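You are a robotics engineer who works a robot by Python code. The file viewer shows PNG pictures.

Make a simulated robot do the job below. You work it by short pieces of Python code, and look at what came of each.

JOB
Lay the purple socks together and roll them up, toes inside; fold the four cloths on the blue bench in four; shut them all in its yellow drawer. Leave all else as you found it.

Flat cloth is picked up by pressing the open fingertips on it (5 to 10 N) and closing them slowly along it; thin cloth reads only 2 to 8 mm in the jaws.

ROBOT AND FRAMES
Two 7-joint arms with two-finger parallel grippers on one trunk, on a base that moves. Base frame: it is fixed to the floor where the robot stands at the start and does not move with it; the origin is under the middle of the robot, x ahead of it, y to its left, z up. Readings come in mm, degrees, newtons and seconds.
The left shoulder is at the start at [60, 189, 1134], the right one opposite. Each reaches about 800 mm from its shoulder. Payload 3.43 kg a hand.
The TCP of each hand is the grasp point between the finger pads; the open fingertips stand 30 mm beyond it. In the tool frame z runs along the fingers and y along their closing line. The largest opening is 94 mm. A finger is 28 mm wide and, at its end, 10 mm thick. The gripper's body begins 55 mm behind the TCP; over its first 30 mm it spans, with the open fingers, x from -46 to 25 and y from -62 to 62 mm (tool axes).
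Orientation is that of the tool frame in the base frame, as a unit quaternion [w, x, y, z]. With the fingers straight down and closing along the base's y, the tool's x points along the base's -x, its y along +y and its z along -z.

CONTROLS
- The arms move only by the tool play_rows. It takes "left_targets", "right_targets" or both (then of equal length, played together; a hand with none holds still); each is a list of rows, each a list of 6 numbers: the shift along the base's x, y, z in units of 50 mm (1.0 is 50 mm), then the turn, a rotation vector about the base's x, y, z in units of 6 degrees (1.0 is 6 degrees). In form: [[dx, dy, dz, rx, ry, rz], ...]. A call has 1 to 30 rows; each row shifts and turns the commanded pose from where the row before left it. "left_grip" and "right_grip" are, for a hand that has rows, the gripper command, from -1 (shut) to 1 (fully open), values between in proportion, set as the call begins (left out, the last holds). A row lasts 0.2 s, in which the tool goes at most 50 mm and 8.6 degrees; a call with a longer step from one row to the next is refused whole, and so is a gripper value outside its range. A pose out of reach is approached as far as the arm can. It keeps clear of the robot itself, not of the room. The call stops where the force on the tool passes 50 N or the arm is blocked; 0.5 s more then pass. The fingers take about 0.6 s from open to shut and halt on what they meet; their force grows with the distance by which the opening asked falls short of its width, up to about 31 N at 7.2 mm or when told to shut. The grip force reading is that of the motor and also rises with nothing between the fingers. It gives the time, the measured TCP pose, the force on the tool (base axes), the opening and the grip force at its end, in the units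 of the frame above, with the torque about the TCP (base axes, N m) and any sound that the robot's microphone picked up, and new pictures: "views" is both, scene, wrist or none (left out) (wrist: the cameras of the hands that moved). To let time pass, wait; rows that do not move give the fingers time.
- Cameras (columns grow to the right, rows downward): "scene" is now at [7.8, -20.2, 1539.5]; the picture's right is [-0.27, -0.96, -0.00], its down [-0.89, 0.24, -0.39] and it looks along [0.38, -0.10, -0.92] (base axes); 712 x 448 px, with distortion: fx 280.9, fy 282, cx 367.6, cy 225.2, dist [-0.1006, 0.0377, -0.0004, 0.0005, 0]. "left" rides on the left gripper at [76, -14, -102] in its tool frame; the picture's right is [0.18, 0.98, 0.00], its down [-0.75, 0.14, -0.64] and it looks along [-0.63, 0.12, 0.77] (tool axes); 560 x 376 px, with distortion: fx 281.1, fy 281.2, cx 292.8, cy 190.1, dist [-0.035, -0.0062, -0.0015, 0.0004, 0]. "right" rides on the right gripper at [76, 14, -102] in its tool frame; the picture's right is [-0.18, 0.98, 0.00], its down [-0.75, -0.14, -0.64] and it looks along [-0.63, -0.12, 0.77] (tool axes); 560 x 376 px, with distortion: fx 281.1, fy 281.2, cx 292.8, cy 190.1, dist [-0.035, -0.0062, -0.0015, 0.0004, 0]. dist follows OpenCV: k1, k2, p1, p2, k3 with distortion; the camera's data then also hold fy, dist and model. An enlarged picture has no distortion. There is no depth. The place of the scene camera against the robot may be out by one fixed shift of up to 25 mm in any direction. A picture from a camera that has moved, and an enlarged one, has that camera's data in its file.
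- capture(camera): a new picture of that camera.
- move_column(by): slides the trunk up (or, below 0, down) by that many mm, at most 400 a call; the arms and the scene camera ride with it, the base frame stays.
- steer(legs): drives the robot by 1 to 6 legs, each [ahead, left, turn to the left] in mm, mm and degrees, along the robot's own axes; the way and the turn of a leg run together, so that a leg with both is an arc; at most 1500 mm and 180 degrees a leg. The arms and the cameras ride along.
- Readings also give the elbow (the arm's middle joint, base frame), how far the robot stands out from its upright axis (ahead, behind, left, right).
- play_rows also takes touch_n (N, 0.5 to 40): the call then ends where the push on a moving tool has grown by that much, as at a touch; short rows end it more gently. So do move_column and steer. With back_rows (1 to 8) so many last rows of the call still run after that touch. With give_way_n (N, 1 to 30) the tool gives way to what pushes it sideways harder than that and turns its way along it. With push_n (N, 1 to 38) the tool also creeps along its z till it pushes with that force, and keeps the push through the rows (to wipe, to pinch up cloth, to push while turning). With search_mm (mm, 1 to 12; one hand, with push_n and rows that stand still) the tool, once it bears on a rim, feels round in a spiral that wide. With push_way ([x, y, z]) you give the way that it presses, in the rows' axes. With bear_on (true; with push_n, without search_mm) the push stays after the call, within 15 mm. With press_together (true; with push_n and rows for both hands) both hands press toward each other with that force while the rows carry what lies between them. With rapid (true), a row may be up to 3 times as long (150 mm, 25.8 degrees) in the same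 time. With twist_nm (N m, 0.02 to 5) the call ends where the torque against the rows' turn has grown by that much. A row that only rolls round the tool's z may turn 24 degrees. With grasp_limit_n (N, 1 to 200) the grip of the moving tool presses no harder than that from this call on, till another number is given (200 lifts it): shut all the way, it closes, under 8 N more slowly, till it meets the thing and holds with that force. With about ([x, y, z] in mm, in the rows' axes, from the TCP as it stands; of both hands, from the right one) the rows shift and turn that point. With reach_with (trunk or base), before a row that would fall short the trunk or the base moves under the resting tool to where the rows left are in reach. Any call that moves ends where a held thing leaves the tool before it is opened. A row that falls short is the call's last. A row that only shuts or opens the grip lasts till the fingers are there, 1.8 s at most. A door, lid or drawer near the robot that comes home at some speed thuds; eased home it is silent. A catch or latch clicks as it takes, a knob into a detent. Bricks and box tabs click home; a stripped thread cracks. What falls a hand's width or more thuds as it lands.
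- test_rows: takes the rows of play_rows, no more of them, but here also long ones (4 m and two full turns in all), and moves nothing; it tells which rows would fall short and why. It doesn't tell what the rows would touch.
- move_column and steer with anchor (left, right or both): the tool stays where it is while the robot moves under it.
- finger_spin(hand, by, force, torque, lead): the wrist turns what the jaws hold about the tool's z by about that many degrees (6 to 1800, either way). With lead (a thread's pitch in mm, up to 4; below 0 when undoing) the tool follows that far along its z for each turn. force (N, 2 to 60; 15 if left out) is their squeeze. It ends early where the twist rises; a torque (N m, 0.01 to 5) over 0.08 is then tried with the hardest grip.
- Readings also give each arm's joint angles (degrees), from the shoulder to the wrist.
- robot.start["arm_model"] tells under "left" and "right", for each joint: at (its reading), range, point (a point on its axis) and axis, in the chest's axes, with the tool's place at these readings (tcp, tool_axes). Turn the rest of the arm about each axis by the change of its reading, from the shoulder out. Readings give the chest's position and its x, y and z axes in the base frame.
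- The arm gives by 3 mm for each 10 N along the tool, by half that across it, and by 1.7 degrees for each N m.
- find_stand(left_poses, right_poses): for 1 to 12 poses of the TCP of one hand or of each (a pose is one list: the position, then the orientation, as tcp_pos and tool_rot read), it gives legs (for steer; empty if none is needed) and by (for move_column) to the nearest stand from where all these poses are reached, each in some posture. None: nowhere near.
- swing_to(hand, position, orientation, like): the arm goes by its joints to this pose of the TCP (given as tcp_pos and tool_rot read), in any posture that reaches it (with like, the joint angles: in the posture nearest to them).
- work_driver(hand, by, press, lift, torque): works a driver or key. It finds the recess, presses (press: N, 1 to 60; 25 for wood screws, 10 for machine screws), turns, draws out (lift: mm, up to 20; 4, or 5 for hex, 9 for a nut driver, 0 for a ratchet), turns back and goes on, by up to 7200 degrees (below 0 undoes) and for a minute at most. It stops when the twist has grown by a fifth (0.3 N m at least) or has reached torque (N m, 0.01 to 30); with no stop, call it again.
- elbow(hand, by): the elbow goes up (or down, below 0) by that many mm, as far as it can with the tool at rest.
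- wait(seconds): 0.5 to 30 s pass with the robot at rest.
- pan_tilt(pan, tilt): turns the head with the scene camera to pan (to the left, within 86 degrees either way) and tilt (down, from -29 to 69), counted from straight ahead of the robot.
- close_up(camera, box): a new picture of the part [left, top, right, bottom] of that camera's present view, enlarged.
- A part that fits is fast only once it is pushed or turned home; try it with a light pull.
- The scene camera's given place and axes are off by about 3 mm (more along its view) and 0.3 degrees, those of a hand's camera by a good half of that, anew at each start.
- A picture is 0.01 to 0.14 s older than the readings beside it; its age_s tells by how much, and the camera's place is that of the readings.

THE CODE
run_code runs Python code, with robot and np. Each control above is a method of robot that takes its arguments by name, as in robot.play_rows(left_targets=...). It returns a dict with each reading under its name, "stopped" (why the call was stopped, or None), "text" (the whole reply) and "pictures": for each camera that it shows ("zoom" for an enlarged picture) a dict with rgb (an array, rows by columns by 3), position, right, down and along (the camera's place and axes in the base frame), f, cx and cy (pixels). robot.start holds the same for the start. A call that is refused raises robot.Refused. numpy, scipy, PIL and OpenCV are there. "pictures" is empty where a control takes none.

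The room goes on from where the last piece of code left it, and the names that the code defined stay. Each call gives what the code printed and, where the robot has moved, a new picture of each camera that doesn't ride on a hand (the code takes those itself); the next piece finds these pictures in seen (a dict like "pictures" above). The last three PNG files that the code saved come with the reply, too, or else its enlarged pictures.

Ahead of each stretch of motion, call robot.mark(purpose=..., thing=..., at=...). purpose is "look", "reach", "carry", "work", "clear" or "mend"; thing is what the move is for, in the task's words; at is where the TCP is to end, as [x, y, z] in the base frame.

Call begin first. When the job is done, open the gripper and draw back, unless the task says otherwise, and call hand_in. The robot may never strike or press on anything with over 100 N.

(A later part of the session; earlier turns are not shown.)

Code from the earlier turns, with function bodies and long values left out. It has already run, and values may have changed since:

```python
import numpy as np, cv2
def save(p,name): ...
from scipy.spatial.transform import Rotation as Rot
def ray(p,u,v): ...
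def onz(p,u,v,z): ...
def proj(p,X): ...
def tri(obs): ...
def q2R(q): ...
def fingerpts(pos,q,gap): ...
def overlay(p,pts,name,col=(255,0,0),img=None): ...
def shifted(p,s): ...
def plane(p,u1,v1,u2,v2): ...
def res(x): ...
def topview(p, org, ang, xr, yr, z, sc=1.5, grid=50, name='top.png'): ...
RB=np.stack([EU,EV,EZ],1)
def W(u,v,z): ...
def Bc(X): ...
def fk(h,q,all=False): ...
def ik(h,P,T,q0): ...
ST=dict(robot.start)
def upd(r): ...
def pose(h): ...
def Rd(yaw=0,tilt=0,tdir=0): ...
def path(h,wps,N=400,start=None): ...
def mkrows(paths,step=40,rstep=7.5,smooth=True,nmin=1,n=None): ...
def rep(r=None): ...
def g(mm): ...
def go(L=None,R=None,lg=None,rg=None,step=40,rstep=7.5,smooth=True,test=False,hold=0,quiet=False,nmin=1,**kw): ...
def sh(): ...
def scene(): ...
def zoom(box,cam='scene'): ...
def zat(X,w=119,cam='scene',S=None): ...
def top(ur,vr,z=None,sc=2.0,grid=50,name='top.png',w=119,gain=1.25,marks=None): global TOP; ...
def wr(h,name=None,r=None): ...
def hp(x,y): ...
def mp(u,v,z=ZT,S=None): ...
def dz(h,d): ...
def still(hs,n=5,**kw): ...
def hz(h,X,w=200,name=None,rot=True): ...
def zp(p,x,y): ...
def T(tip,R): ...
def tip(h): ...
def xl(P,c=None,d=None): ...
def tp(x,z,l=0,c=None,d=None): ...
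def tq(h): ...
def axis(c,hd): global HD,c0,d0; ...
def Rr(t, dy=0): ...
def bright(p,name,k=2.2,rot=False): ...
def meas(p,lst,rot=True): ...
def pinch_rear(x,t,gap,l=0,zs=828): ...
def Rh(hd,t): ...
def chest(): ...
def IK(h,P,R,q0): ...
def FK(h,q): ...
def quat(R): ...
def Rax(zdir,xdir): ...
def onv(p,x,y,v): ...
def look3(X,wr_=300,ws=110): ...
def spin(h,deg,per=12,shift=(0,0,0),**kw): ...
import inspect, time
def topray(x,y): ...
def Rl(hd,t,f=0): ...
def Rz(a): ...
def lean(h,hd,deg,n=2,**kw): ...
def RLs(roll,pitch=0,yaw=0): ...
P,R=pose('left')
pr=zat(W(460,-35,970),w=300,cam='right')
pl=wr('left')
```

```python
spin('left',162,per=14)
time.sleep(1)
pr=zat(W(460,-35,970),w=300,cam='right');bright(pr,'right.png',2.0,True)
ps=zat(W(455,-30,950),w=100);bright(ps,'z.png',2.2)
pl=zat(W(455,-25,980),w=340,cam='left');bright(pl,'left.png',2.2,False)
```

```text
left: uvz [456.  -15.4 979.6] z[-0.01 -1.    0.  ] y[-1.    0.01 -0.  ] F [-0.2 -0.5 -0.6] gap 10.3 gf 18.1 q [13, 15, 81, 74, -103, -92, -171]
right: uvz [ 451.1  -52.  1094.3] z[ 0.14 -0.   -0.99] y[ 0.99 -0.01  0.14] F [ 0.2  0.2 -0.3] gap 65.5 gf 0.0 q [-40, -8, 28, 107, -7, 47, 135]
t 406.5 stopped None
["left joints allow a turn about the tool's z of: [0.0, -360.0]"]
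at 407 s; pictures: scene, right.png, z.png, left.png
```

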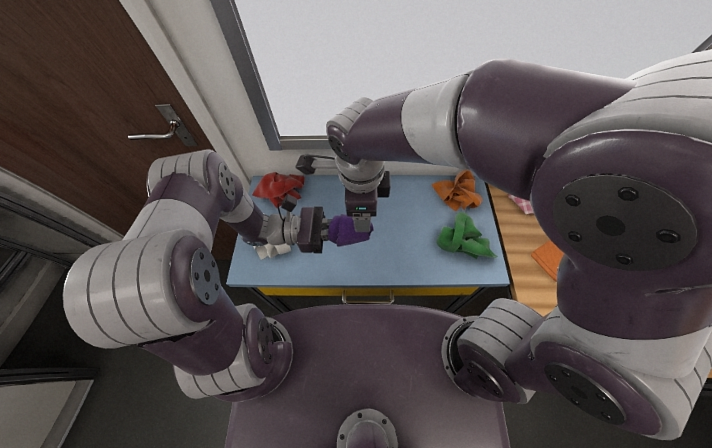

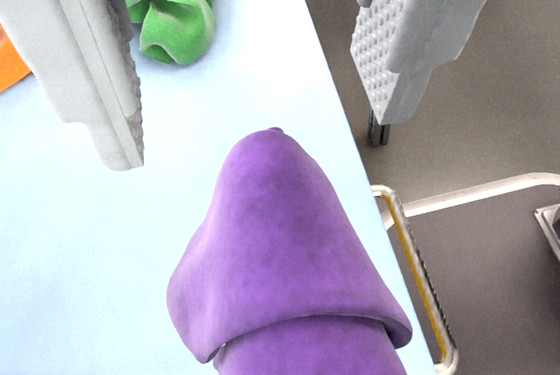

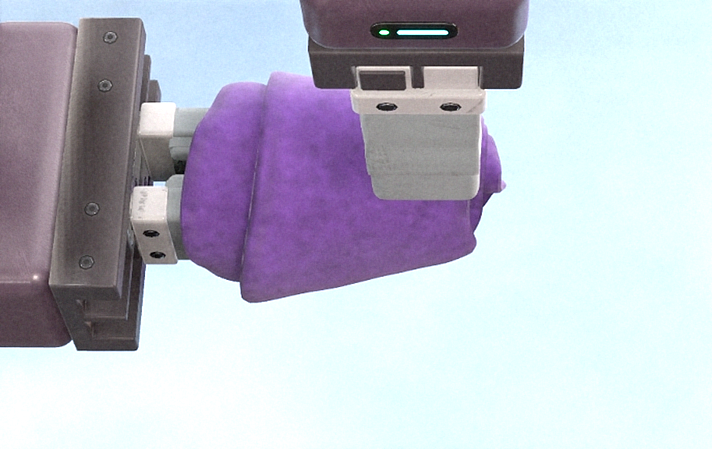

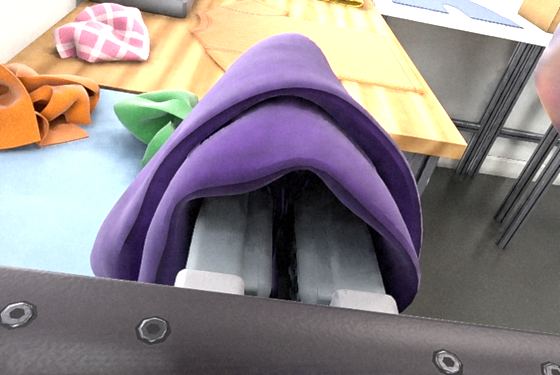

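```python
P,R=pose('left')
for nm,a,b in [('coretip',(505,186),(277,128))]:
    X,e=tri([(ps,*a),(pr,*zp(pr,*b))]);print(nm,Bc(X).round(0),e)
for nm,xy,z in [('Bnear_right',(475,250),975),('Bnear_left',(245,300),975),('Bfar_left',(270,75),985),('Aleft',(183,225),990),('Aright',(497,170),995)]:
    print(nm,Bc(onz(ps,*xy,z)).round(0))
print(proj(ps,P+R.apply([0,0,30])),proj(ps,W(*tip('right'))))
wps=[T((456,-62,1020),Rh(-180,2)),T((456,-62.5,970),Rh(-180,0))]
r=go(R=wps,test=True)
```

```text
coretip [447. -79. 992.] [0.9, 0.9]
Bnear_right [433. -69. 975.]
Bnear_left [415.   2. 975.]
Bfar_left [491.  -3. 985.]
Aleft [434.  21. 990.]
Aright [450. -76. 995.]
[[400.93820059 178.1699852 ]] [[416.89291626  31.74565745]]
3 every row is in reach
at 407 s; pictures: scene
```

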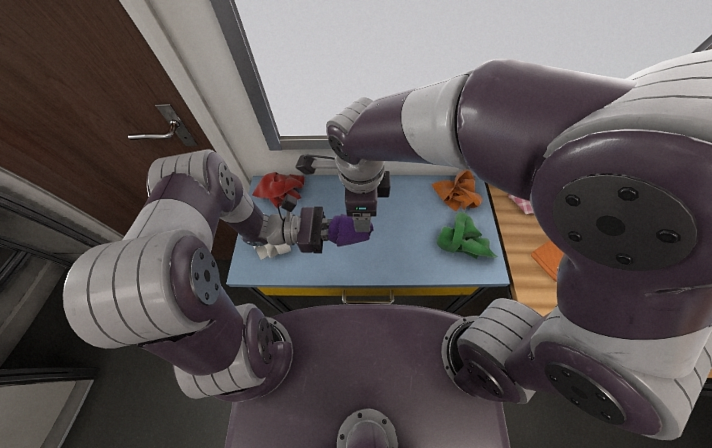

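```python
robot.mark(purpose='reach',thing='purple socks (roll)',at=W(454,-64,1000).tolist())
wps=[T((453,-63.5,1022),Rh(-180,2)),T((454,-64,969),Rh(-180,0))]
r=go(R=wps,rg=72,step=22,quiet=True)
bright(zat(W(455,-40,975),w=100),'z.png',2.2)
r=still(['right'],7,rg=0,grasp_limit_n=22)
pr=zat(W(455,-45,980),w=340,cam='right');bright(pr,'right.png',2.0,True)
pl=zat(W(455,-25,980),w=340,cam='left');bright(pl,'left.png',2.2,False)
```

```text
left: uvz [456.3 -14.9 979.4] z[-0.01 -1.    0.  ] y[-1.    0.01 -0.  ] F [-1.5  2.3  0.2] gap 10.3 gf 18.2 q [13, 14, 83, 73, -103, -92, -170]
right: uvz [454.6 -64.  998.9] z[ 0. -0. -1.] y[1.   0.01 0.  ] F [ 0.8 -2.6 -0.3] gap 14.4 gf 17.7 q [-35, 3, 34, 106, 0, 36, 125]
t 412.4 stopped None
["right joints allow a turn about the tool's z of: [40.0, -290.0]"]
at 414 s; pictures: scene, z.png, right.png, left.png
```

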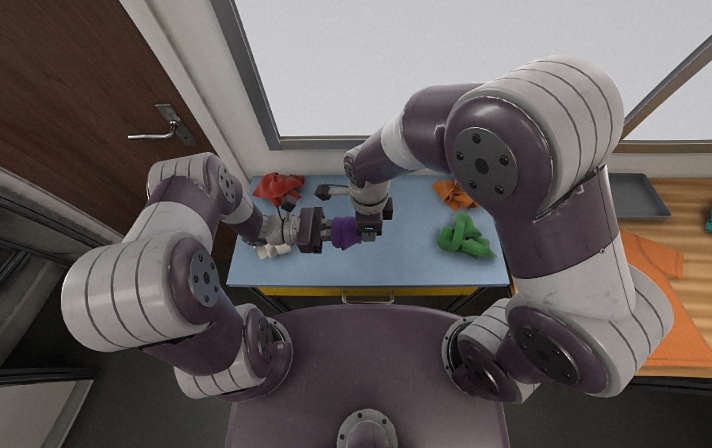

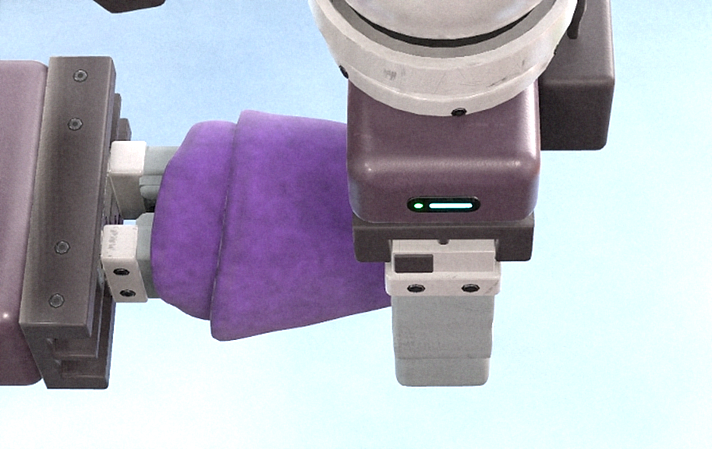

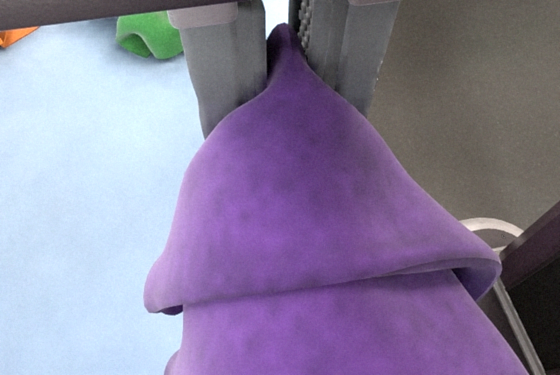

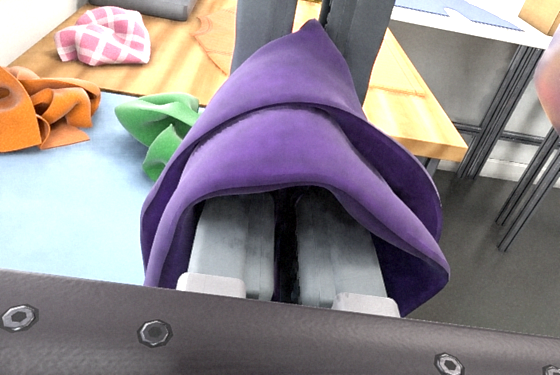

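```python
robot.mark(purpose='clear',thing='purple socks (roll)',at=W(456,100,979).tolist())
still(['left'],3,lg=19,quiet=True)
r=go(L=[(W(456,20,979.5),None),(W(456,100,979.5),None)],step=12,touch_n=6)
pr=zat(W(455,-35,970),w=340,cam='right');bright(pr,'right.png',2.0,True)
pl=zat(W(455,-25,950),w=260,cam='left');bright(pl,'left.png',2.4,False)
bright(zat(W(455,-30,965),w=100),'z.png',2.2)
```

```text
left: uvz [455.5  99.6 978.9] z[-0.01 -1.    0.01] y[-1.    0.01 -0.  ] F [-0.4 -0.6 -0.1] gap 19.2 gf 0.1 q [33, 21, 78, 65, -122, -99, -166]
right: uvz [454.2 -63.2 999. ] z[ 0. -0. -1.] y[1.   0.01 0.  ] F [-0.   0.3 -0.3] gap 14.1 gf 16.6 q [-35, 3, 34, 106, 0, 36, 125]
t 420.3 stopped None
["left joints allow a turn about the tool's z of: [10.0, -350.0]"]
at 420 s; pictures: scene, right.png, left.png, z.png
```

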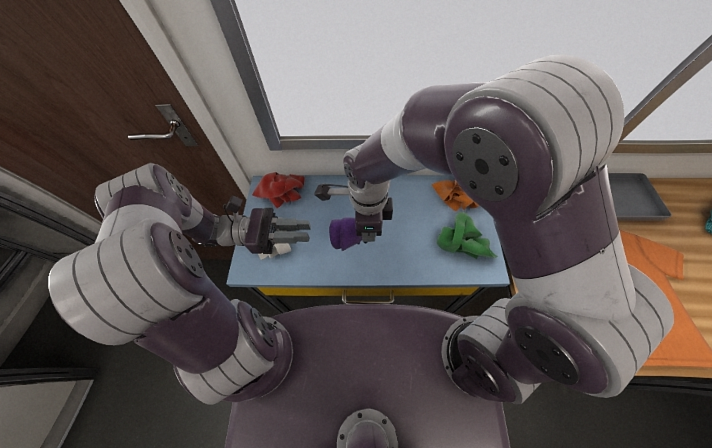

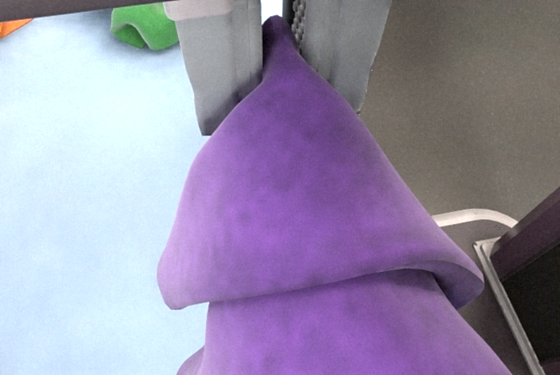

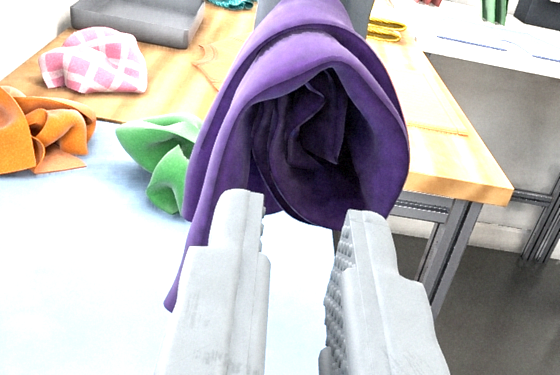

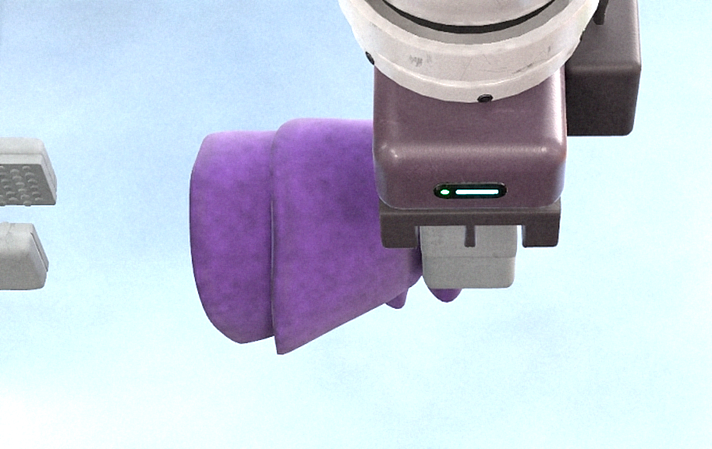

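```python
ps=zat(W(455,-30,965),w=100)
def onu(p,x,y,u):
    o,d=ray(p,x,y);o=Bc(o);d=Bc(d);return (o+d*(u-o[0])/d[0]).round(0)
for xy in [(398,307),(447,301)]:
    print([onu(ps,*xy,u) for u in (465,480,495)])
for nm,xy,v in [('tailL',(168,308),-5),('tailL',(168,308),15),('top',(310,35),20),('bottom',(330,230),5),('near',(408,160),5),('far',(185,200),5),('toe',(315,160),-5)]:
    print(nm,onv(pl,*xy,v))
wr('left')
```

```text
[array([465., -41., 883.]), array([480., -40., 853.]), array([495., -39., 822.])]
[array([465., -59., 888.]), array([480., -59., 858.]), array([495., -59., 827.])]
tailL [494.7  -5.  897.8]
tailL [492.3  15.  912.8]
top [ 457.5   20.  1017.4]
bottom [436.3   5.  951.8]
near [415.8   5.  982.7]
far [489.9   5.  954.1]
toe [446.  -5. 973.]
at 420 s; pictures: left.png
```

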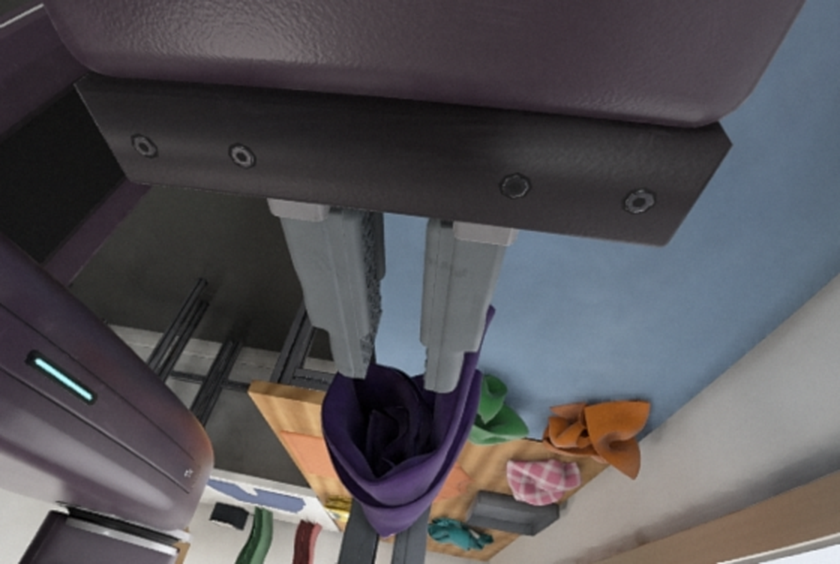

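```python
am=robot.start['arm_model']
print([ (j['at'],j['range']) for j in am['left']['joints']] if 'joints' in am['left'] else am['left'].keys())
print([ (j['at'],j['range']) for j in am['right']['joints']] if 'joints' in am['right'] else '')
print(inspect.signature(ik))
for q0 in ([10,25,35,100,0,15,0],[10,25,-35,100,0,15,0],[33,21,78,65,-122,-99,-166]):
    print(IK('left',W(480,290,1000),Rd(0),q0))
wps=[(W(456,200,1000),RLs(0,35)*Rot.from_euler('z',-20,degrees=True)),(W(480,290,1000),Rd(0))]
r=go(L=wps,test=True)
```

```text
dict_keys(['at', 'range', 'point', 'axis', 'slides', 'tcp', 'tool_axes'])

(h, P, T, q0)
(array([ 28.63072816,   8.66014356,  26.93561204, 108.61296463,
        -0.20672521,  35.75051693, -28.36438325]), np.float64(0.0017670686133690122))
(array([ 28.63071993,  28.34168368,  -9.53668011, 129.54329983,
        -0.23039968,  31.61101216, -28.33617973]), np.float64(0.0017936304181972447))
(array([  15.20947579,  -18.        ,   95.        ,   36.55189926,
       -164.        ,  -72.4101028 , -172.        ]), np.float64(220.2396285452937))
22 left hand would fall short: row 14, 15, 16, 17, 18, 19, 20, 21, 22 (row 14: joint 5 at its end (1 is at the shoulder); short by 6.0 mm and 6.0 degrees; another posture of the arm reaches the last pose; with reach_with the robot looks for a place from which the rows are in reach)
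at 420 s; pictures: scene
```

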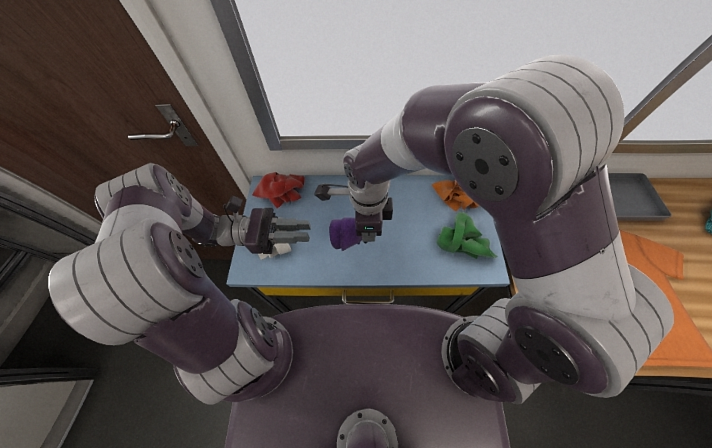

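```python
print(am['left']['range'],am['right']['range'])
qa=np.array(ST['left_joint angles'],float)
qb,e=IK('left',W(470,300,1010),Rd(0),[28,15,20,112,0,33,-28]);print(qb,e)
for s in np.linspace(0,1,9):
    P,R,pts=FK('left',qa+(qb-qa)*s);print(Bc(P).round(0),Bc(R.as_matrix()[:,2]).round(2),Bc(pts[3]).round(0),Bc(pts[5]).round(0))
```

```text
[[-129.0, 129.0], [-18.0, 155.0], [-26.0, 95.0], [2.0, 147.0], [-164.0, 164.0], [-115.0, 55.0], [-172.0, 172.0]] [[-129.0, 129.0], [-18.0, 155.0], [-26.0, 95.0], [2.0, 147.0], [-164.0, 164.0], [-115.0, 55.0], [-172.0, 172.0]]
[ 31.00378782  11.29345099  18.75744717 114.10987342  -0.20236206
  35.79355398 -30.74116773] 0.0002135249603562572
[454. 101. 980.] [-0.01 -1.    0.01] [ 364.  246. 1228.] [456. 306. 978.]
[533. 123. 963.] [ 0.32 -0.92 -0.22] [ 368.  247. 1252.] [ 468.  312. 1007.]
[600. 173. 957.] [ 0.59 -0.7  -0.4 ] [ 368.  247. 1277.] [ 478.  317. 1038.]
[639. 238. 960.] [ 0.75 -0.39 -0.53] [ 366.  244. 1303.] [ 485.  319. 1069.]
[643. 304. 967.] [ 0.75 -0.07 -0.65] [ 361.  240. 1328.] [ 488.  319. 1100.]
[616. 351. 974.] [ 0.62  0.17 -0.76] [ 352.  233. 1352.] [ 488.  317. 1131.]
[569. 368. 982.] [ 0.41  0.27 -0.87] [ 341.  225. 1375.] [ 485.  313. 1161.]
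[515. 350. 992.] [ 0.18  0.21 -0.96] [ 327.  215. 1396.] [ 479.  307. 1189.]
[ 470.  300. 1010.] [-0.  0. -1.] [ 310.  205. 1414.] [ 470.  300. 1215.]
at 420 s; pictures: none, as the robot has not moved
```

```python
robot.mark(purpose='reach',thing='white cloth',at=W(470,300,1010).tolist())
r=upd(robot.swing_to(hand='left',position=W(470,300,1010).tolist(),orientation=list(quat(Rd(0))),like=qb.tolist()));rep(r)
wps=[T((560,-20,945),Rh(-180,30)),T((650,48,908),Rh(-180,55)),T((700,55,865),Rh(-180,60)),T((736,55,834),Rh(-180,60))]
r=go(R=wps,test=True)
```

```text
left: uvz [ 470.5  300.3 1010. ] z[-0. -0. -1.] y[-0.  1. -0.] F [-0.3 -0.8 -0.4] gap 19.2 gf 0.0 q [31, 7, 28, 108, 0, 37, -31]
right: uvz [454.1 -63.3 999. ] z[ 0. -0. -1.] y[1.   0.01 0.  ] F [ 0.   0.2 -0.3] gap 14.1 gf 16.5 q [-35, 1, 39, 103, 0, 37, 125]
t 423.3 stopped None
11 right hand would fall short: row 6, 7, 8, 9, 10 (row 6: joint 3, 7 at its end (1 is at the shoulder); short by 29.0 mm and 7.0 degrees; another posture of the arm reaches the last pose; with reach_with the robot looks for a place from which the rows are in reach)
at 423 s; pictures: scene
```

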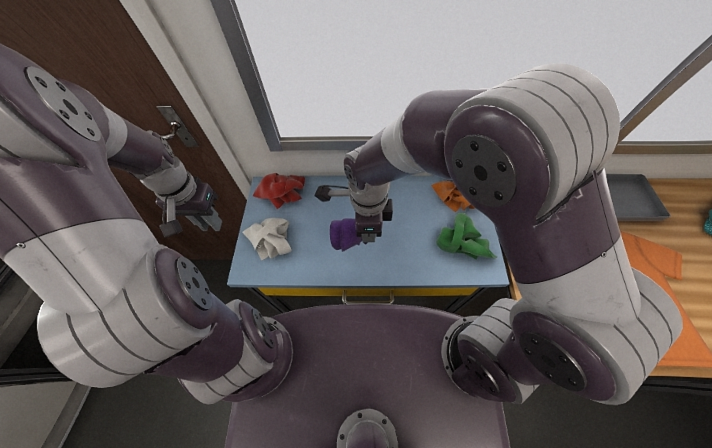

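```python
for hd in (-150,-140,-160):
    d=np.array([np.cos(np.radians(hd+180)),np.sin(np.radians(hd+180)),0]);E=np.array([735,50,834.])
    wps=[T(E-d*190+[0,0,112],Rh((hd-180)/2,22)),T(E-d*86+[0,0,74],Rh(hd,52)),T(E-d*36+[0,0,31],Rh(hd,60)),T(E,Rh(hd,60))]
    print(hd);r=go(R=wps,test=True)
```

```text
-150
11 right hand would fall short: row 7, 8, 9, 10 (row 7: joint 3 at its end (1 is at the shoulder); short by 10.0 mm and 3.0 degrees; another posture of the arm reaches the last pose; with reach_with the robot looks for a place from which the rows are in reach)
-140
12 every row is in reach
-160
11 right hand would fall short: row 7, 8, 9, 10 (row 7: joint 3, 7 at its end (1 is at the shoulder); short by 15.0 mm and 5.0 degrees; another posture of the arm reaches the last pose; with reach_with the robot looks for a place from which the rows are in reach)
at 423 s; pictures: scene
```

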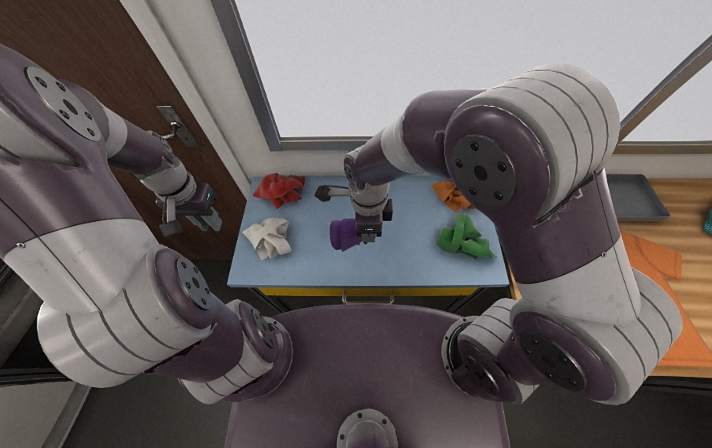

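```python
hd=-140;d=np.array([np.cos(np.radians(hd+180)),np.sin(np.radians(hd+180)),0]);E=np.array([715,52,834.])
wps=[T(E-d*190+[0,0,115],Rh((hd-180)/2,22)),T(E-d*90+[0,0,80],Rh(hd,52)),T(E-d*40+[0,0,38],Rh(hd,60)),T(E-d*10+[0,0,10],Rh(hd,60))]
robot.mark(purpose='carry',thing='purple socks (roll)',at=T(E,Rh(hd,60))[0].tolist())
r=go(R=wps,step=20,rstep=5)
pr=zat(W(690,70,820),w=420,cam='right');bright(pr,'right.png',2.0,True)
bright(zat(W(680,70,815),w=90),'z.png',2.2)
```

```text
left: uvz [ 470.3  299.9 1010.2] z[-0. -0. -1.] y[ 0.  1. -0.] F [-0.3 -0.2 -0.5] gap 19.2 gf 0.0 q [31, 10, 20, 113, 0, 37, -31]
right: uvz [687.2  28.  858.8] z[ 0.66  0.56 -0.5 ] y[0.39 0.32 0.86] F [-0.8  0.8 -1.1] gap 13.5 gf 17.4 q [-24, 33, 81, 32, 150, 28, -71]
t 427.9 stopped None
["right joints allow a turn about the tool's z of: [250.0, -110.0]"]
at 428 s; pictures: scene, right.png, z.png
```

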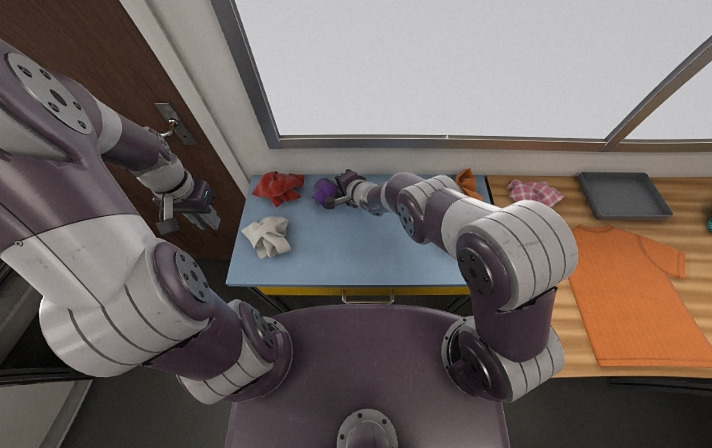

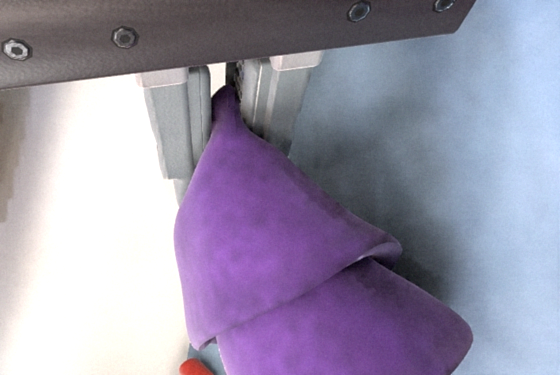

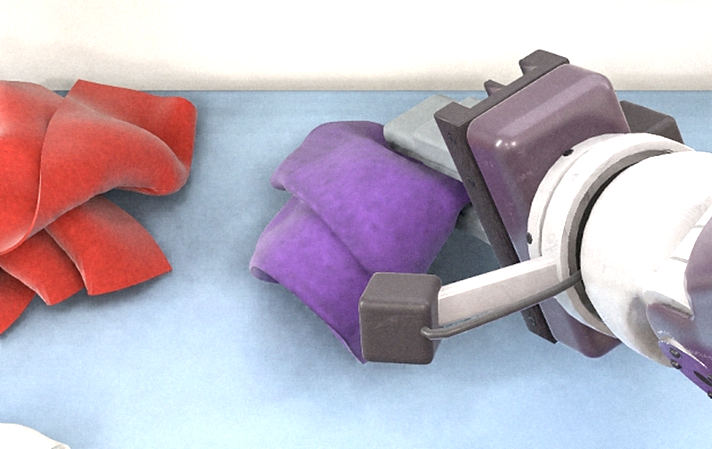

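```python
pl=zat(W(680,80,820),w=130,cam='left');bright(pl,'left.png',2.2,True)
wr('left','b.png');wr('right')
```

```text
at 428 s; pictures: left.png, b.png, right.png
```

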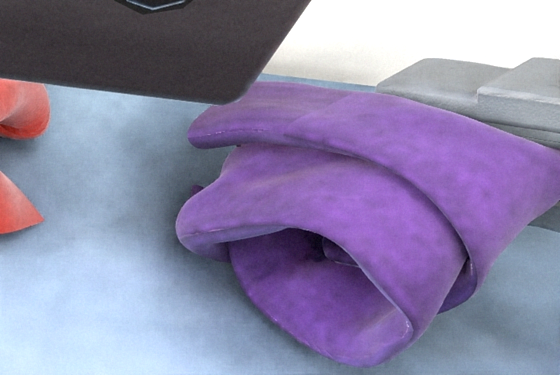

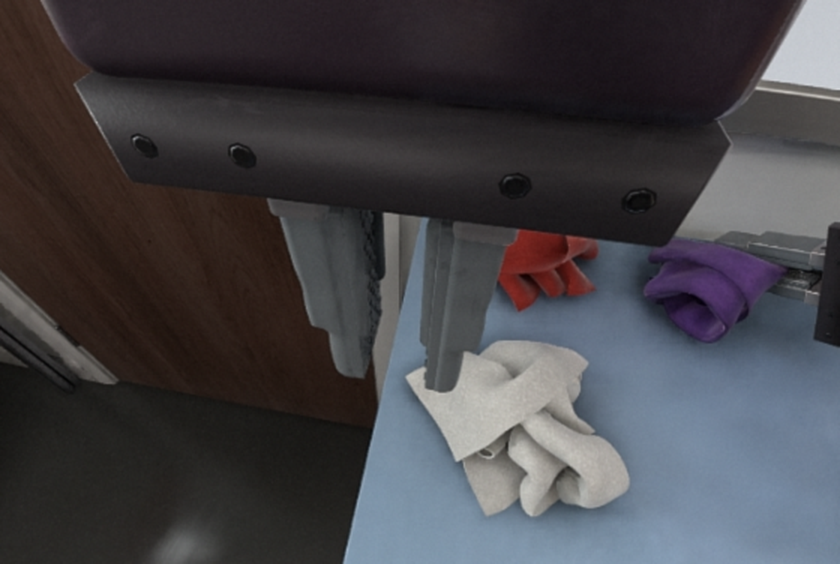

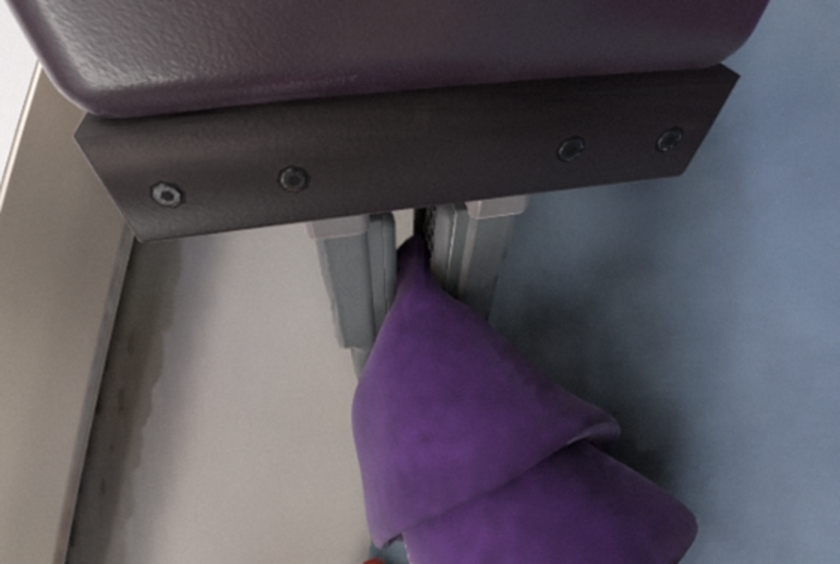

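```python
r=go(R=[T(E+d*3,Rh(hd,60))],step=8,touch_n=4,quiet=True)
robot.mark(purpose='clear',thing='purple socks (roll)',at=W(660,-60,930).tolist())
still(['right'],3,rg=34,quiet=True)
s=np.array([d[1],-d[0],0])
r=go(R=[T(E+d*0+s*42+[0,0,2],Rh(hd,60))],step=14,touch_n=5,quiet=True)
r=go(R=[T(E-d*50+s*75+[0,0,70],Rh(hd+10,40))],step=25)
pl=zat(W(690,70,815),w=130,cam='left');bright(pl,'left.png',2.2,True)
pr=zat(W(690,70,815),w=300,cam='right');bright(pr,'right.png',2.0,True)
bright(zat(W(690,70,810),w=70),'z.png',2.2)
```

```text
left: uvz [ 470.6  299.8 1010. ] z[-0. -0. -1.] y[ 0.  1. -0.] F [-0.2 -0.3 -0.4] gap 19.2 gf 0.1 q [32, 10, 20, 113, 0, 37, -31]
right: uvz [713.1 -52.3 927. ] z[ 0.42  0.49 -0.76] y[0.5  0.58 0.65] F [-0.6  0.6 -1. ] gap 34.6 gf 0.1 q [-12, 35, 37, 70, 81, 24, -20]
t 438.5 stopped None
["right joints allow a turn about the tool's z of: [200.0, -190.0]"]
at 438 s; pictures: scene, left.png, right.png, z.png
```

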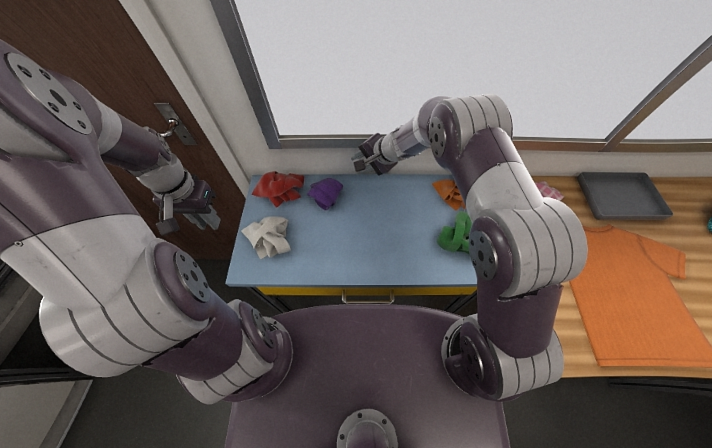

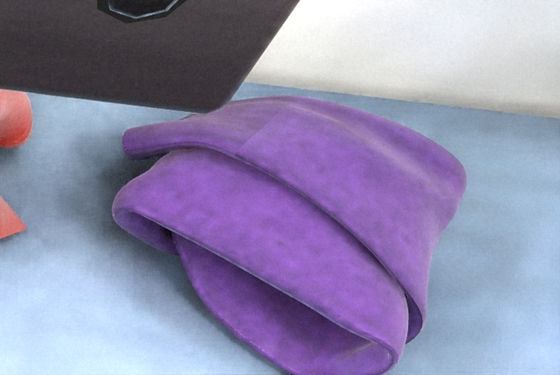

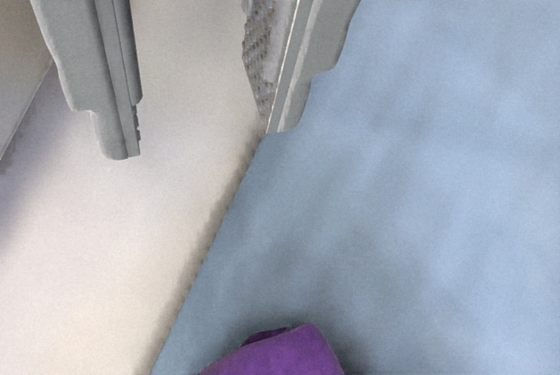

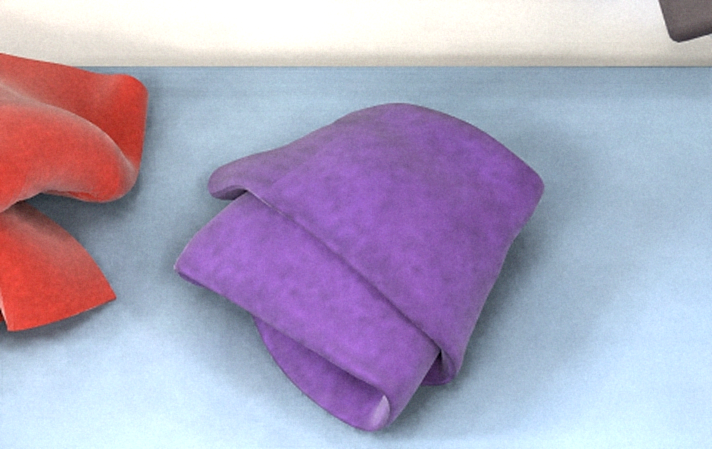

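```python
top((430,790),(20,340),sc=3,grid=25,name='top.png',w=80,gain=1.3,z=797)
pl=zat(W(530,230,810),w=250,cam='left');bright(pl,'left.png',1.35,True)
ps=zat(W(530,228,810),w=90);bright(ps,'z.png',1.3)
```

```text
at 438 s; pictures: top.png, left.png, z.png
```

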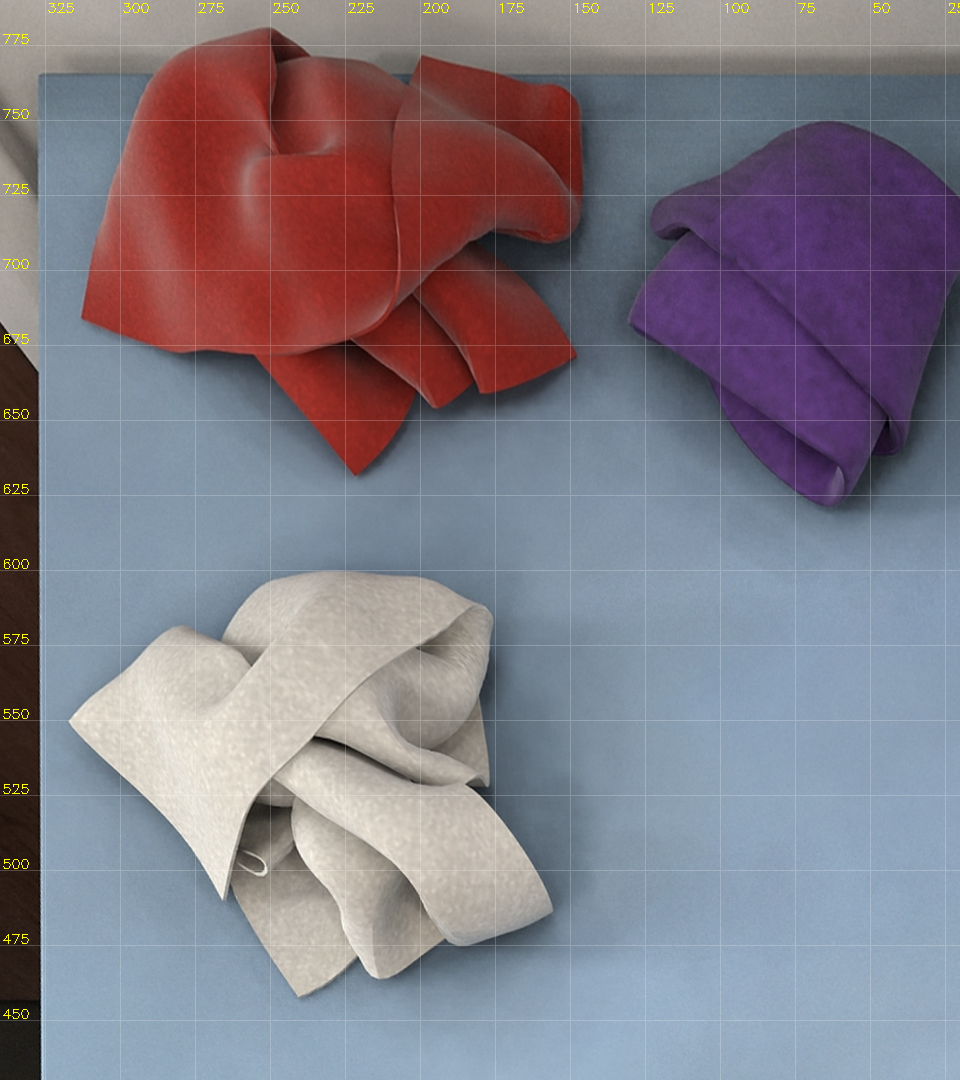

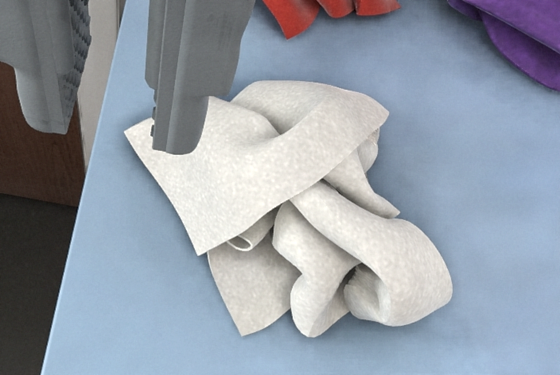

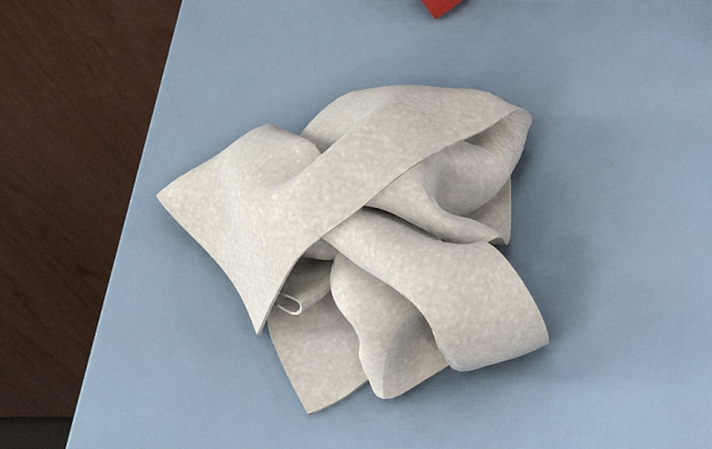

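```python
pl=zat(W(690,70,815),w=130,cam='left');ps=zat(W(690,70,810),w=70)
PP={}
for nm,a,b in [('nn',(543,185),(466,180)),('nwB',(450,382),(415,335)),('fwB',(210,187),(125,140)),('fn',(395,104),(262,97)),('nwA',(385,428),(395,372)),('fwA',(176,268),(113,210)),('Bedge',(330,255),(290,178))]:
    X,e=tri([(ps,*a),(pl,*zp(pl,*b))]);PP[nm]=Bc(X);print(nm,Bc(X).round(0),e)
for a,b in [('nn','fn'),('nwB','fwB'),('nwA','fwA'),('nn','nwA'),('fn','fwA')]:
    d=PP[b]-PP[a];print(a,b,np.hypot(*d[:2]).round(0),np.degrees(np.arctan2(d[1],d[0])).round(0))
```

```text
nn [695.  12. 825.] [0.6, 0.6]
nwB [633.  39. 812.] [3.2, 3.2]
fwB [700. 117. 818.] [0.8, 0.8]
fn [735.  62. 815.] [0.6, 0.6]
nwA [611.  56. 820.] [3.3, 3.3]
fwA [669. 125. 816.] [0.1, 0.1]
Bedge [669.  77. 832.] [6.4, 6.4]
nn fn 64.0 51.0
nwB fwB 103.0 50.0
nwA fwA 90.0 50.0
nn nwA 95.0 152.0
fn fwA 91.0 136.0
at 438 s; pictures: 1038_zoom.png, 1040_zoom.png
```

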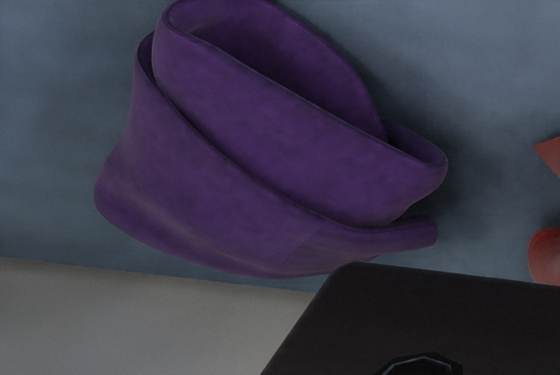

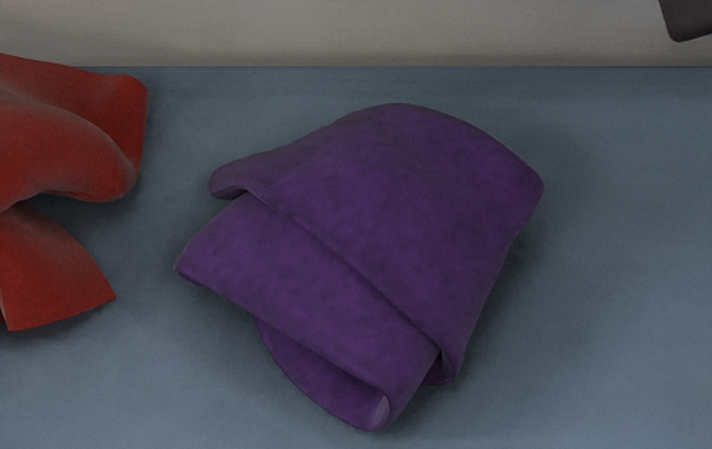

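```python
def RRs(roll=0,pitch=0,yaw=0):
    "right hand level, pointing to +v (turned by yaw), camera up; pitch>0 tips down"
    return Rz(yaw)*Rot.from_rotvec(RB@np.array([-1,0,0])*np.radians(pitch))*Rax([0,1,0],[0,0,1])*Rot.from_euler('z',roll,degrees=True)
for yaw in (0,-25,-45):
    Ra=RRs(0,10,yaw);z=Bc(Ra.as_matrix()[:,2])
    wps=[(W(640,-190,980),RRs(35,35,-45)),(W(*(np.array([510,-45,975])-z*110)),Ra),(W(510,-45,975),Ra),(W(465,-50,1260),RRs(0,10,yaw/2))]
    print(yaw);r=go(R=wps,test=True)
for q0 in ([-10,30,35,100,0,-50,0],[-30,30,50,90,100,-90,0],[-30,30,50,90,-100,50,0]):
    print(IK('right',W(510,-45,975),RRs(0,10,0),q0),IK('right',W(465,-50,1260),RRs(0,10,0),q0))
```

```text
0
54 right hand would fall short: row 15, 16, 17, 18, 19, 20, 21, 22, 23, 24, 25, 26, 27 (row 15: joint 6 at its end (1 is at the shoulder); short by 22.0 mm and 11.0 degrees; another posture of the arm reaches the last pose; with reach_with the robot looks for a place from which the rows are in reach)
-25
51 right hand would fall short: row 15, 16, 17, 18, 19, 20, 21, 22, 23, 24, 25, 26 (row 15: joint 2, 3, 6 at its end (1 is at the shoulder); short by 21.0 mm and 6.0 degrees; another posture of the arm reaches the last pose; with reach_with the robot looks for a place from which the rows are in reach)
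-45
49 right hand would fall short: row 15, 16, 17, 18, 19, 20, 21, 22, 23, 24, 25 (row 15: joint 2, 6 at its end (1 is at the shoulder); short by 32.0 mm and 5.0 degrees; another posture of the arm reaches the last pose; with reach_with the robot looks for a place from which the rows are in reach)
(array([-13.54515731, -17.15660653,  94.99999953,  70.26778396,
        95.64149469,  55.        ,  32.43487304]), np.float64(112.21258901670816)) (array([-17.35757338, -18.        ,  15.02398488, 126.67788255,
        91.1929757 ,  55.        ,  57.57359992]), np.float64(101.0126651776201))
(array([-13.54561248, -17.15688501,  95.        ,  70.26953343,
        95.64442547,  55.        ,  32.43218553]), np.float64(112.21258895709437)) (array([-17.35772399, -18.        ,  15.0242978 , 126.67774856,
        91.19344804,  55.        ,  57.57331257]), np.float64(101.01266508283719))
(array([ -63.45437917,  -18.        ,   78.05535304,  108.88381233,
       -164.        ,   55.        ,  -15.99253895]), np.float64(268.86034376228224)) (array([   1.0604386 ,  -18.        ,   36.75623876,  106.63665247,
        -98.74561566,  -85.22944076, -125.15300277]), np.float64(0.005837871786709552))
at 438 s; pictures: scene
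```

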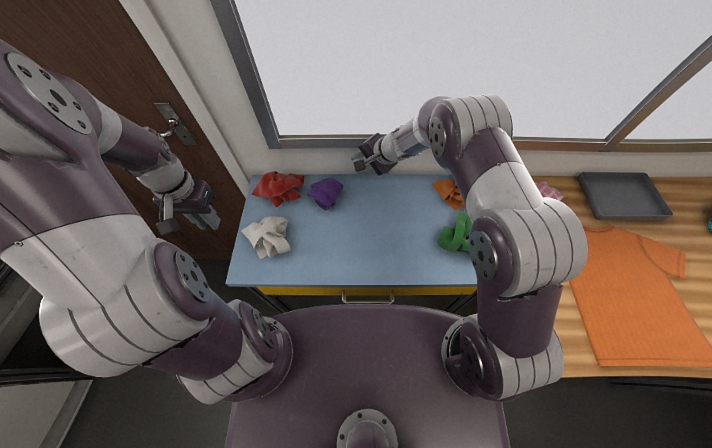

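```python
LO=np.array([r_[0] for r_ in am['left']['range']]);HI=np.array([r_[1] for r_ in am['left']['range']])
def sols(h,P,R,n=40,seed=0,show=True):
    rng=np.random.default_rng(seed);out=[]
    for i in range(n):
        q0=np.r_[rng.uniform(-40,40),rng.uniform(10,60),rng.uniform(10,70),rng.uniform(60,120),rng.uniform(-150,150),rng.uniform(-100,50),rng.uniform(-160,160)]
        q,e=IK(h,P,R,q0)
        if e<0.5:
            m=np.min(np.minimum(q-LO,HI-q));out.append((m,q))
    out.sort(key=lambda x:-x[0]);res=[]
    for m,q in out:
        if all(np.abs(q[4:]-r_[4:]).max()>50 for r_ in res): res.append(q)
    if show:
        for q in res: print('  ',q.round(0).astype(int).tolist(),'margin',np.min(np.minimum(q-LO,HI-q)).round(0))
    return res
def swingpath(h,qb,n=9):
    qa=np.array(ST[h+'_joint angles'],float)
    for s in np.linspace(0,1,n):
        P,R,pts=FK(h,qa+(qb-qa)*s);print(Bc(P).round(0),Bc(R.as_matrix()[:,2]).round(2),'cam',Bc(P+R.apply([76,0,-102])).round(0),'elb',Bc(pts[3]).round(0),'wr',Bc(pts[5]).round(0))
def swing(h,P,R,q):
    r=upd(robot.swing_to(hand=h,position=list(map(float,P)),orientation=list(map(float,quat(R))),like=list(map(float,q))));rep(r);return r
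for P,R in [(W(510,-170,1010),RRs(180,20)),(W(510,-45,975),RRs(180,20)),(W(465,-50,1260),RRs(180,20))]:
    print(Bc(P));s_=sols('right',P,R)
RLp=Rd(-40,16,-40)
wps=[T((640,110,900),RLp),T((690,56,850),RLp),T((697,51,804),RLp),T((660,40,900),RLp),T((500,-30,1020),Rh(-180,0))]
r=go(L=wps,test=True)
```

```text
[ 510. -170. 1010.]
   [20, 29, 29, 105, -115, -77, 16] margin 38.0
[510. -45. 975.]
   [-2, 27, 41, 101, -93, -70, 12] margin 45.0
[ 465.  -50. 1260.]
   [-1, 1, -3, 126, -106, -78, 58] margin 19.0
21 every row is in reach
at 438 s; pictures: scene
```

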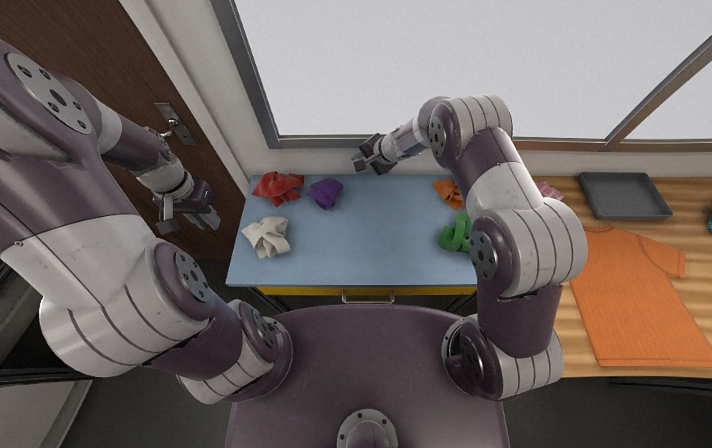

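```python
robot.mark(purpose='mend',thing='purple socks (roll, too loose)',at=T((697,51,804),RLp)[0].tolist())
r=go(L=[T((520,250,965),Rd(-10,4,-40)),T((630,115,905),Rd(-36,14,-40)),T((686,60,852),RLp)],
     R=[(W(630,-130,965),Rh(-115,22)),(W(520,-200,1000),Rd(0,15,10)),(W(500,-220,1010),Rd(0,20,0))],lg=94,rg=60,step=32)
pl=zat(W(690,58,815),w=420,cam='left');bright(pl,'left.png',2.0,True)
qR=sols('right',W(510,-170,1010),RRs(180,20))[0];swingpath('right',qR)
```

```text
left: uvz [679.4  66.  881.7] z[ 0.21 -0.18 -0.96] y[ 0.64  0.77 -0.  ] F [ 0.  -0.4 -0.2] gap 94.0 gf 0.0 q [-3, 42, 24, 80, 26, 22, -59]
right: uvz [ 499.5 -220.2 1011.1] z[ 0.34 -0.   -0.94] y[-0.  1. -0.] F [ 0.3  0.3 -0.7] gap 60.4 gf 0.1 q [-7, -6, 29, 127, -14, 10, 20]
t 442.4 stopped None
["left joints allow a turn about the tool's z of: [120.0, -230.0]", "right joints allow a turn about the tool's z of: [160.0, -220.0]"]
   [20, 29, 29, 105, -115, -76, 16] margin 39.0
[ 499. -219. 1013.] [ 0.34 -0.   -0.94] cam [ 392. -219. 1083.] elb [ 267. -237. 1424.] wr [ 429. -218. 1205.]
[ 543. -224. 1014.] [ 0.48  0.04 -0.88] cam [ 429. -241. 1068.] elb [ 289. -241. 1418.] wr [ 446. -231. 1194.]
[ 578. -219. 1016.] [ 0.57  0.13 -0.81] cam [ 464. -258. 1054.] elb [ 311. -246. 1409.] wr [ 461. -246. 1182.]
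[ 601. -208. 1016.] [ 0.62  0.27 -0.74] cam [ 493. -270. 1041.] elb [ 331. -254. 1399.] wr [ 475. -263. 1168.]
[ 609. -193. 1014.] [ 0.6   0.43 -0.68] cam [ 515. -277. 1028.] elb [ 349. -265. 1388.] wr [ 486. -281. 1153.]
[ 602. -177. 1011.] [ 0.52  0.6  -0.61] cam [ 528. -281. 1014.] elb [ 366. -277. 1375.] wr [ 496. -300. 1136.]
[ 582. -167. 1008.] [ 0.38  0.75 -0.54] cam [ 532. -283. 1000.] elb [ 382. -292. 1361.] wr [ 503. -320. 1119.]
[ 550. -163. 1007.] [ 0.21  0.87 -0.45] cam [ 526. -286.  986.] elb [ 394. -307. 1346.] wr [ 508. -341. 1100.]
[ 510. -170. 1010.] [ 0.    0.94 -0.34] cam [ 510. -292.  973.] elb [ 405. -324. 1329.] wr [ 510. -363. 1080.]
at 442 s; pictures: scene, left.png
```

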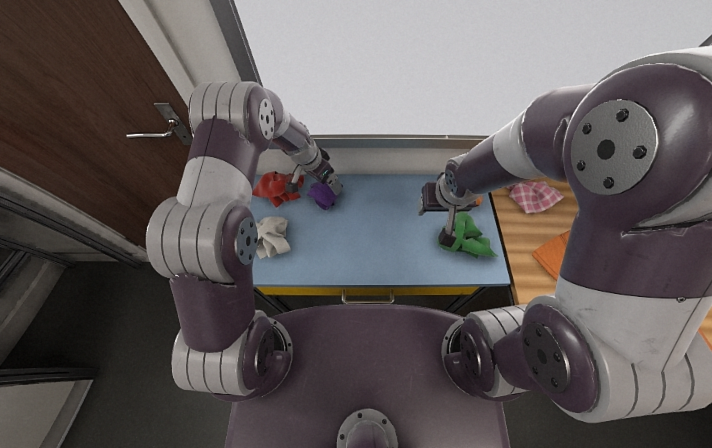

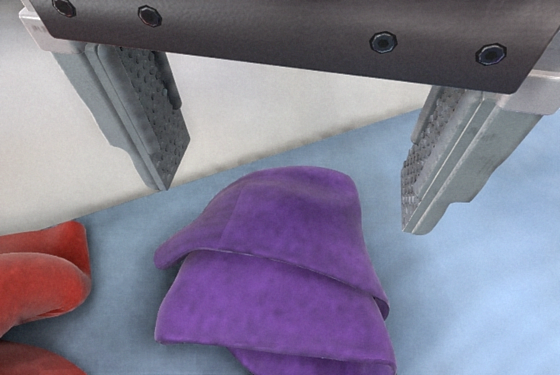

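```python
r=go(L=[T((697,51,808),RLp)],step=14,touch_n=4,quiet=True)
r=still(['left'],7,lg=0,grasp_limit_n=10)
bright(zat(W(690,58,815),w=360,cam='left'),'a.png',2.0,True)
r=go(L=[T((685,45,860),RLp),T((630,20,950),Rd(-55,10,-40)),T((500,-30,1020),Rh(-180,0))],step=24,hold=2)
bright(zat(W(500,-20,1010),w=400,cam='left'),'left.png',2.0,True)
bright(zat(W(500,-20,1000),w=110),'z.png',2.2)
```

```text
left: uvz [690.1  55.8 836.7] z[ 0.21 -0.18 -0.96] y[ 0.64  0.76 -0.  ] F [-0.3 -0.4  0.7] gap 22.6 gf 7.9 q [-4, 50, 24, 74, 27, 21, -60]
right: uvz [ 499.4 -220.2 1011.1] z[ 0.34 -0.   -0.94] y[-0.  1. -0.] F [ 0.1  0.3 -0.6] gap 60.4 gf 0.1 q [-7, -6, 29, 127, -14, 10, 20]
t 451.0 stopped None
["left joints allow a turn about the tool's z of: [120.0, -230.0]"]
left: uvz [ 501.2  -29.5 1049.7] z[-0.  0. -1.] y[ 1.  0. -0.] F [ 0.  -0.4 -0.4] gap 21.1 gf 7.7 q [-27, 9, 19, 106, 0, 47, -63]
right: uvz [ 499.4 -220.4 1011. ] z[ 0.34 -0.   -0.94] y[-0.  1. -0.] F [ 0.3  0.6 -0.9] gap 60.4 gf 0.0 q [-7, -6, 29, 127, -14, 10, 20]
t 454.5 stopped None
["left joints allow a turn about the tool's z of: [110.0, -230.0]"]
at 456 s; pictures: scene, a.png, left.png, z.png
```

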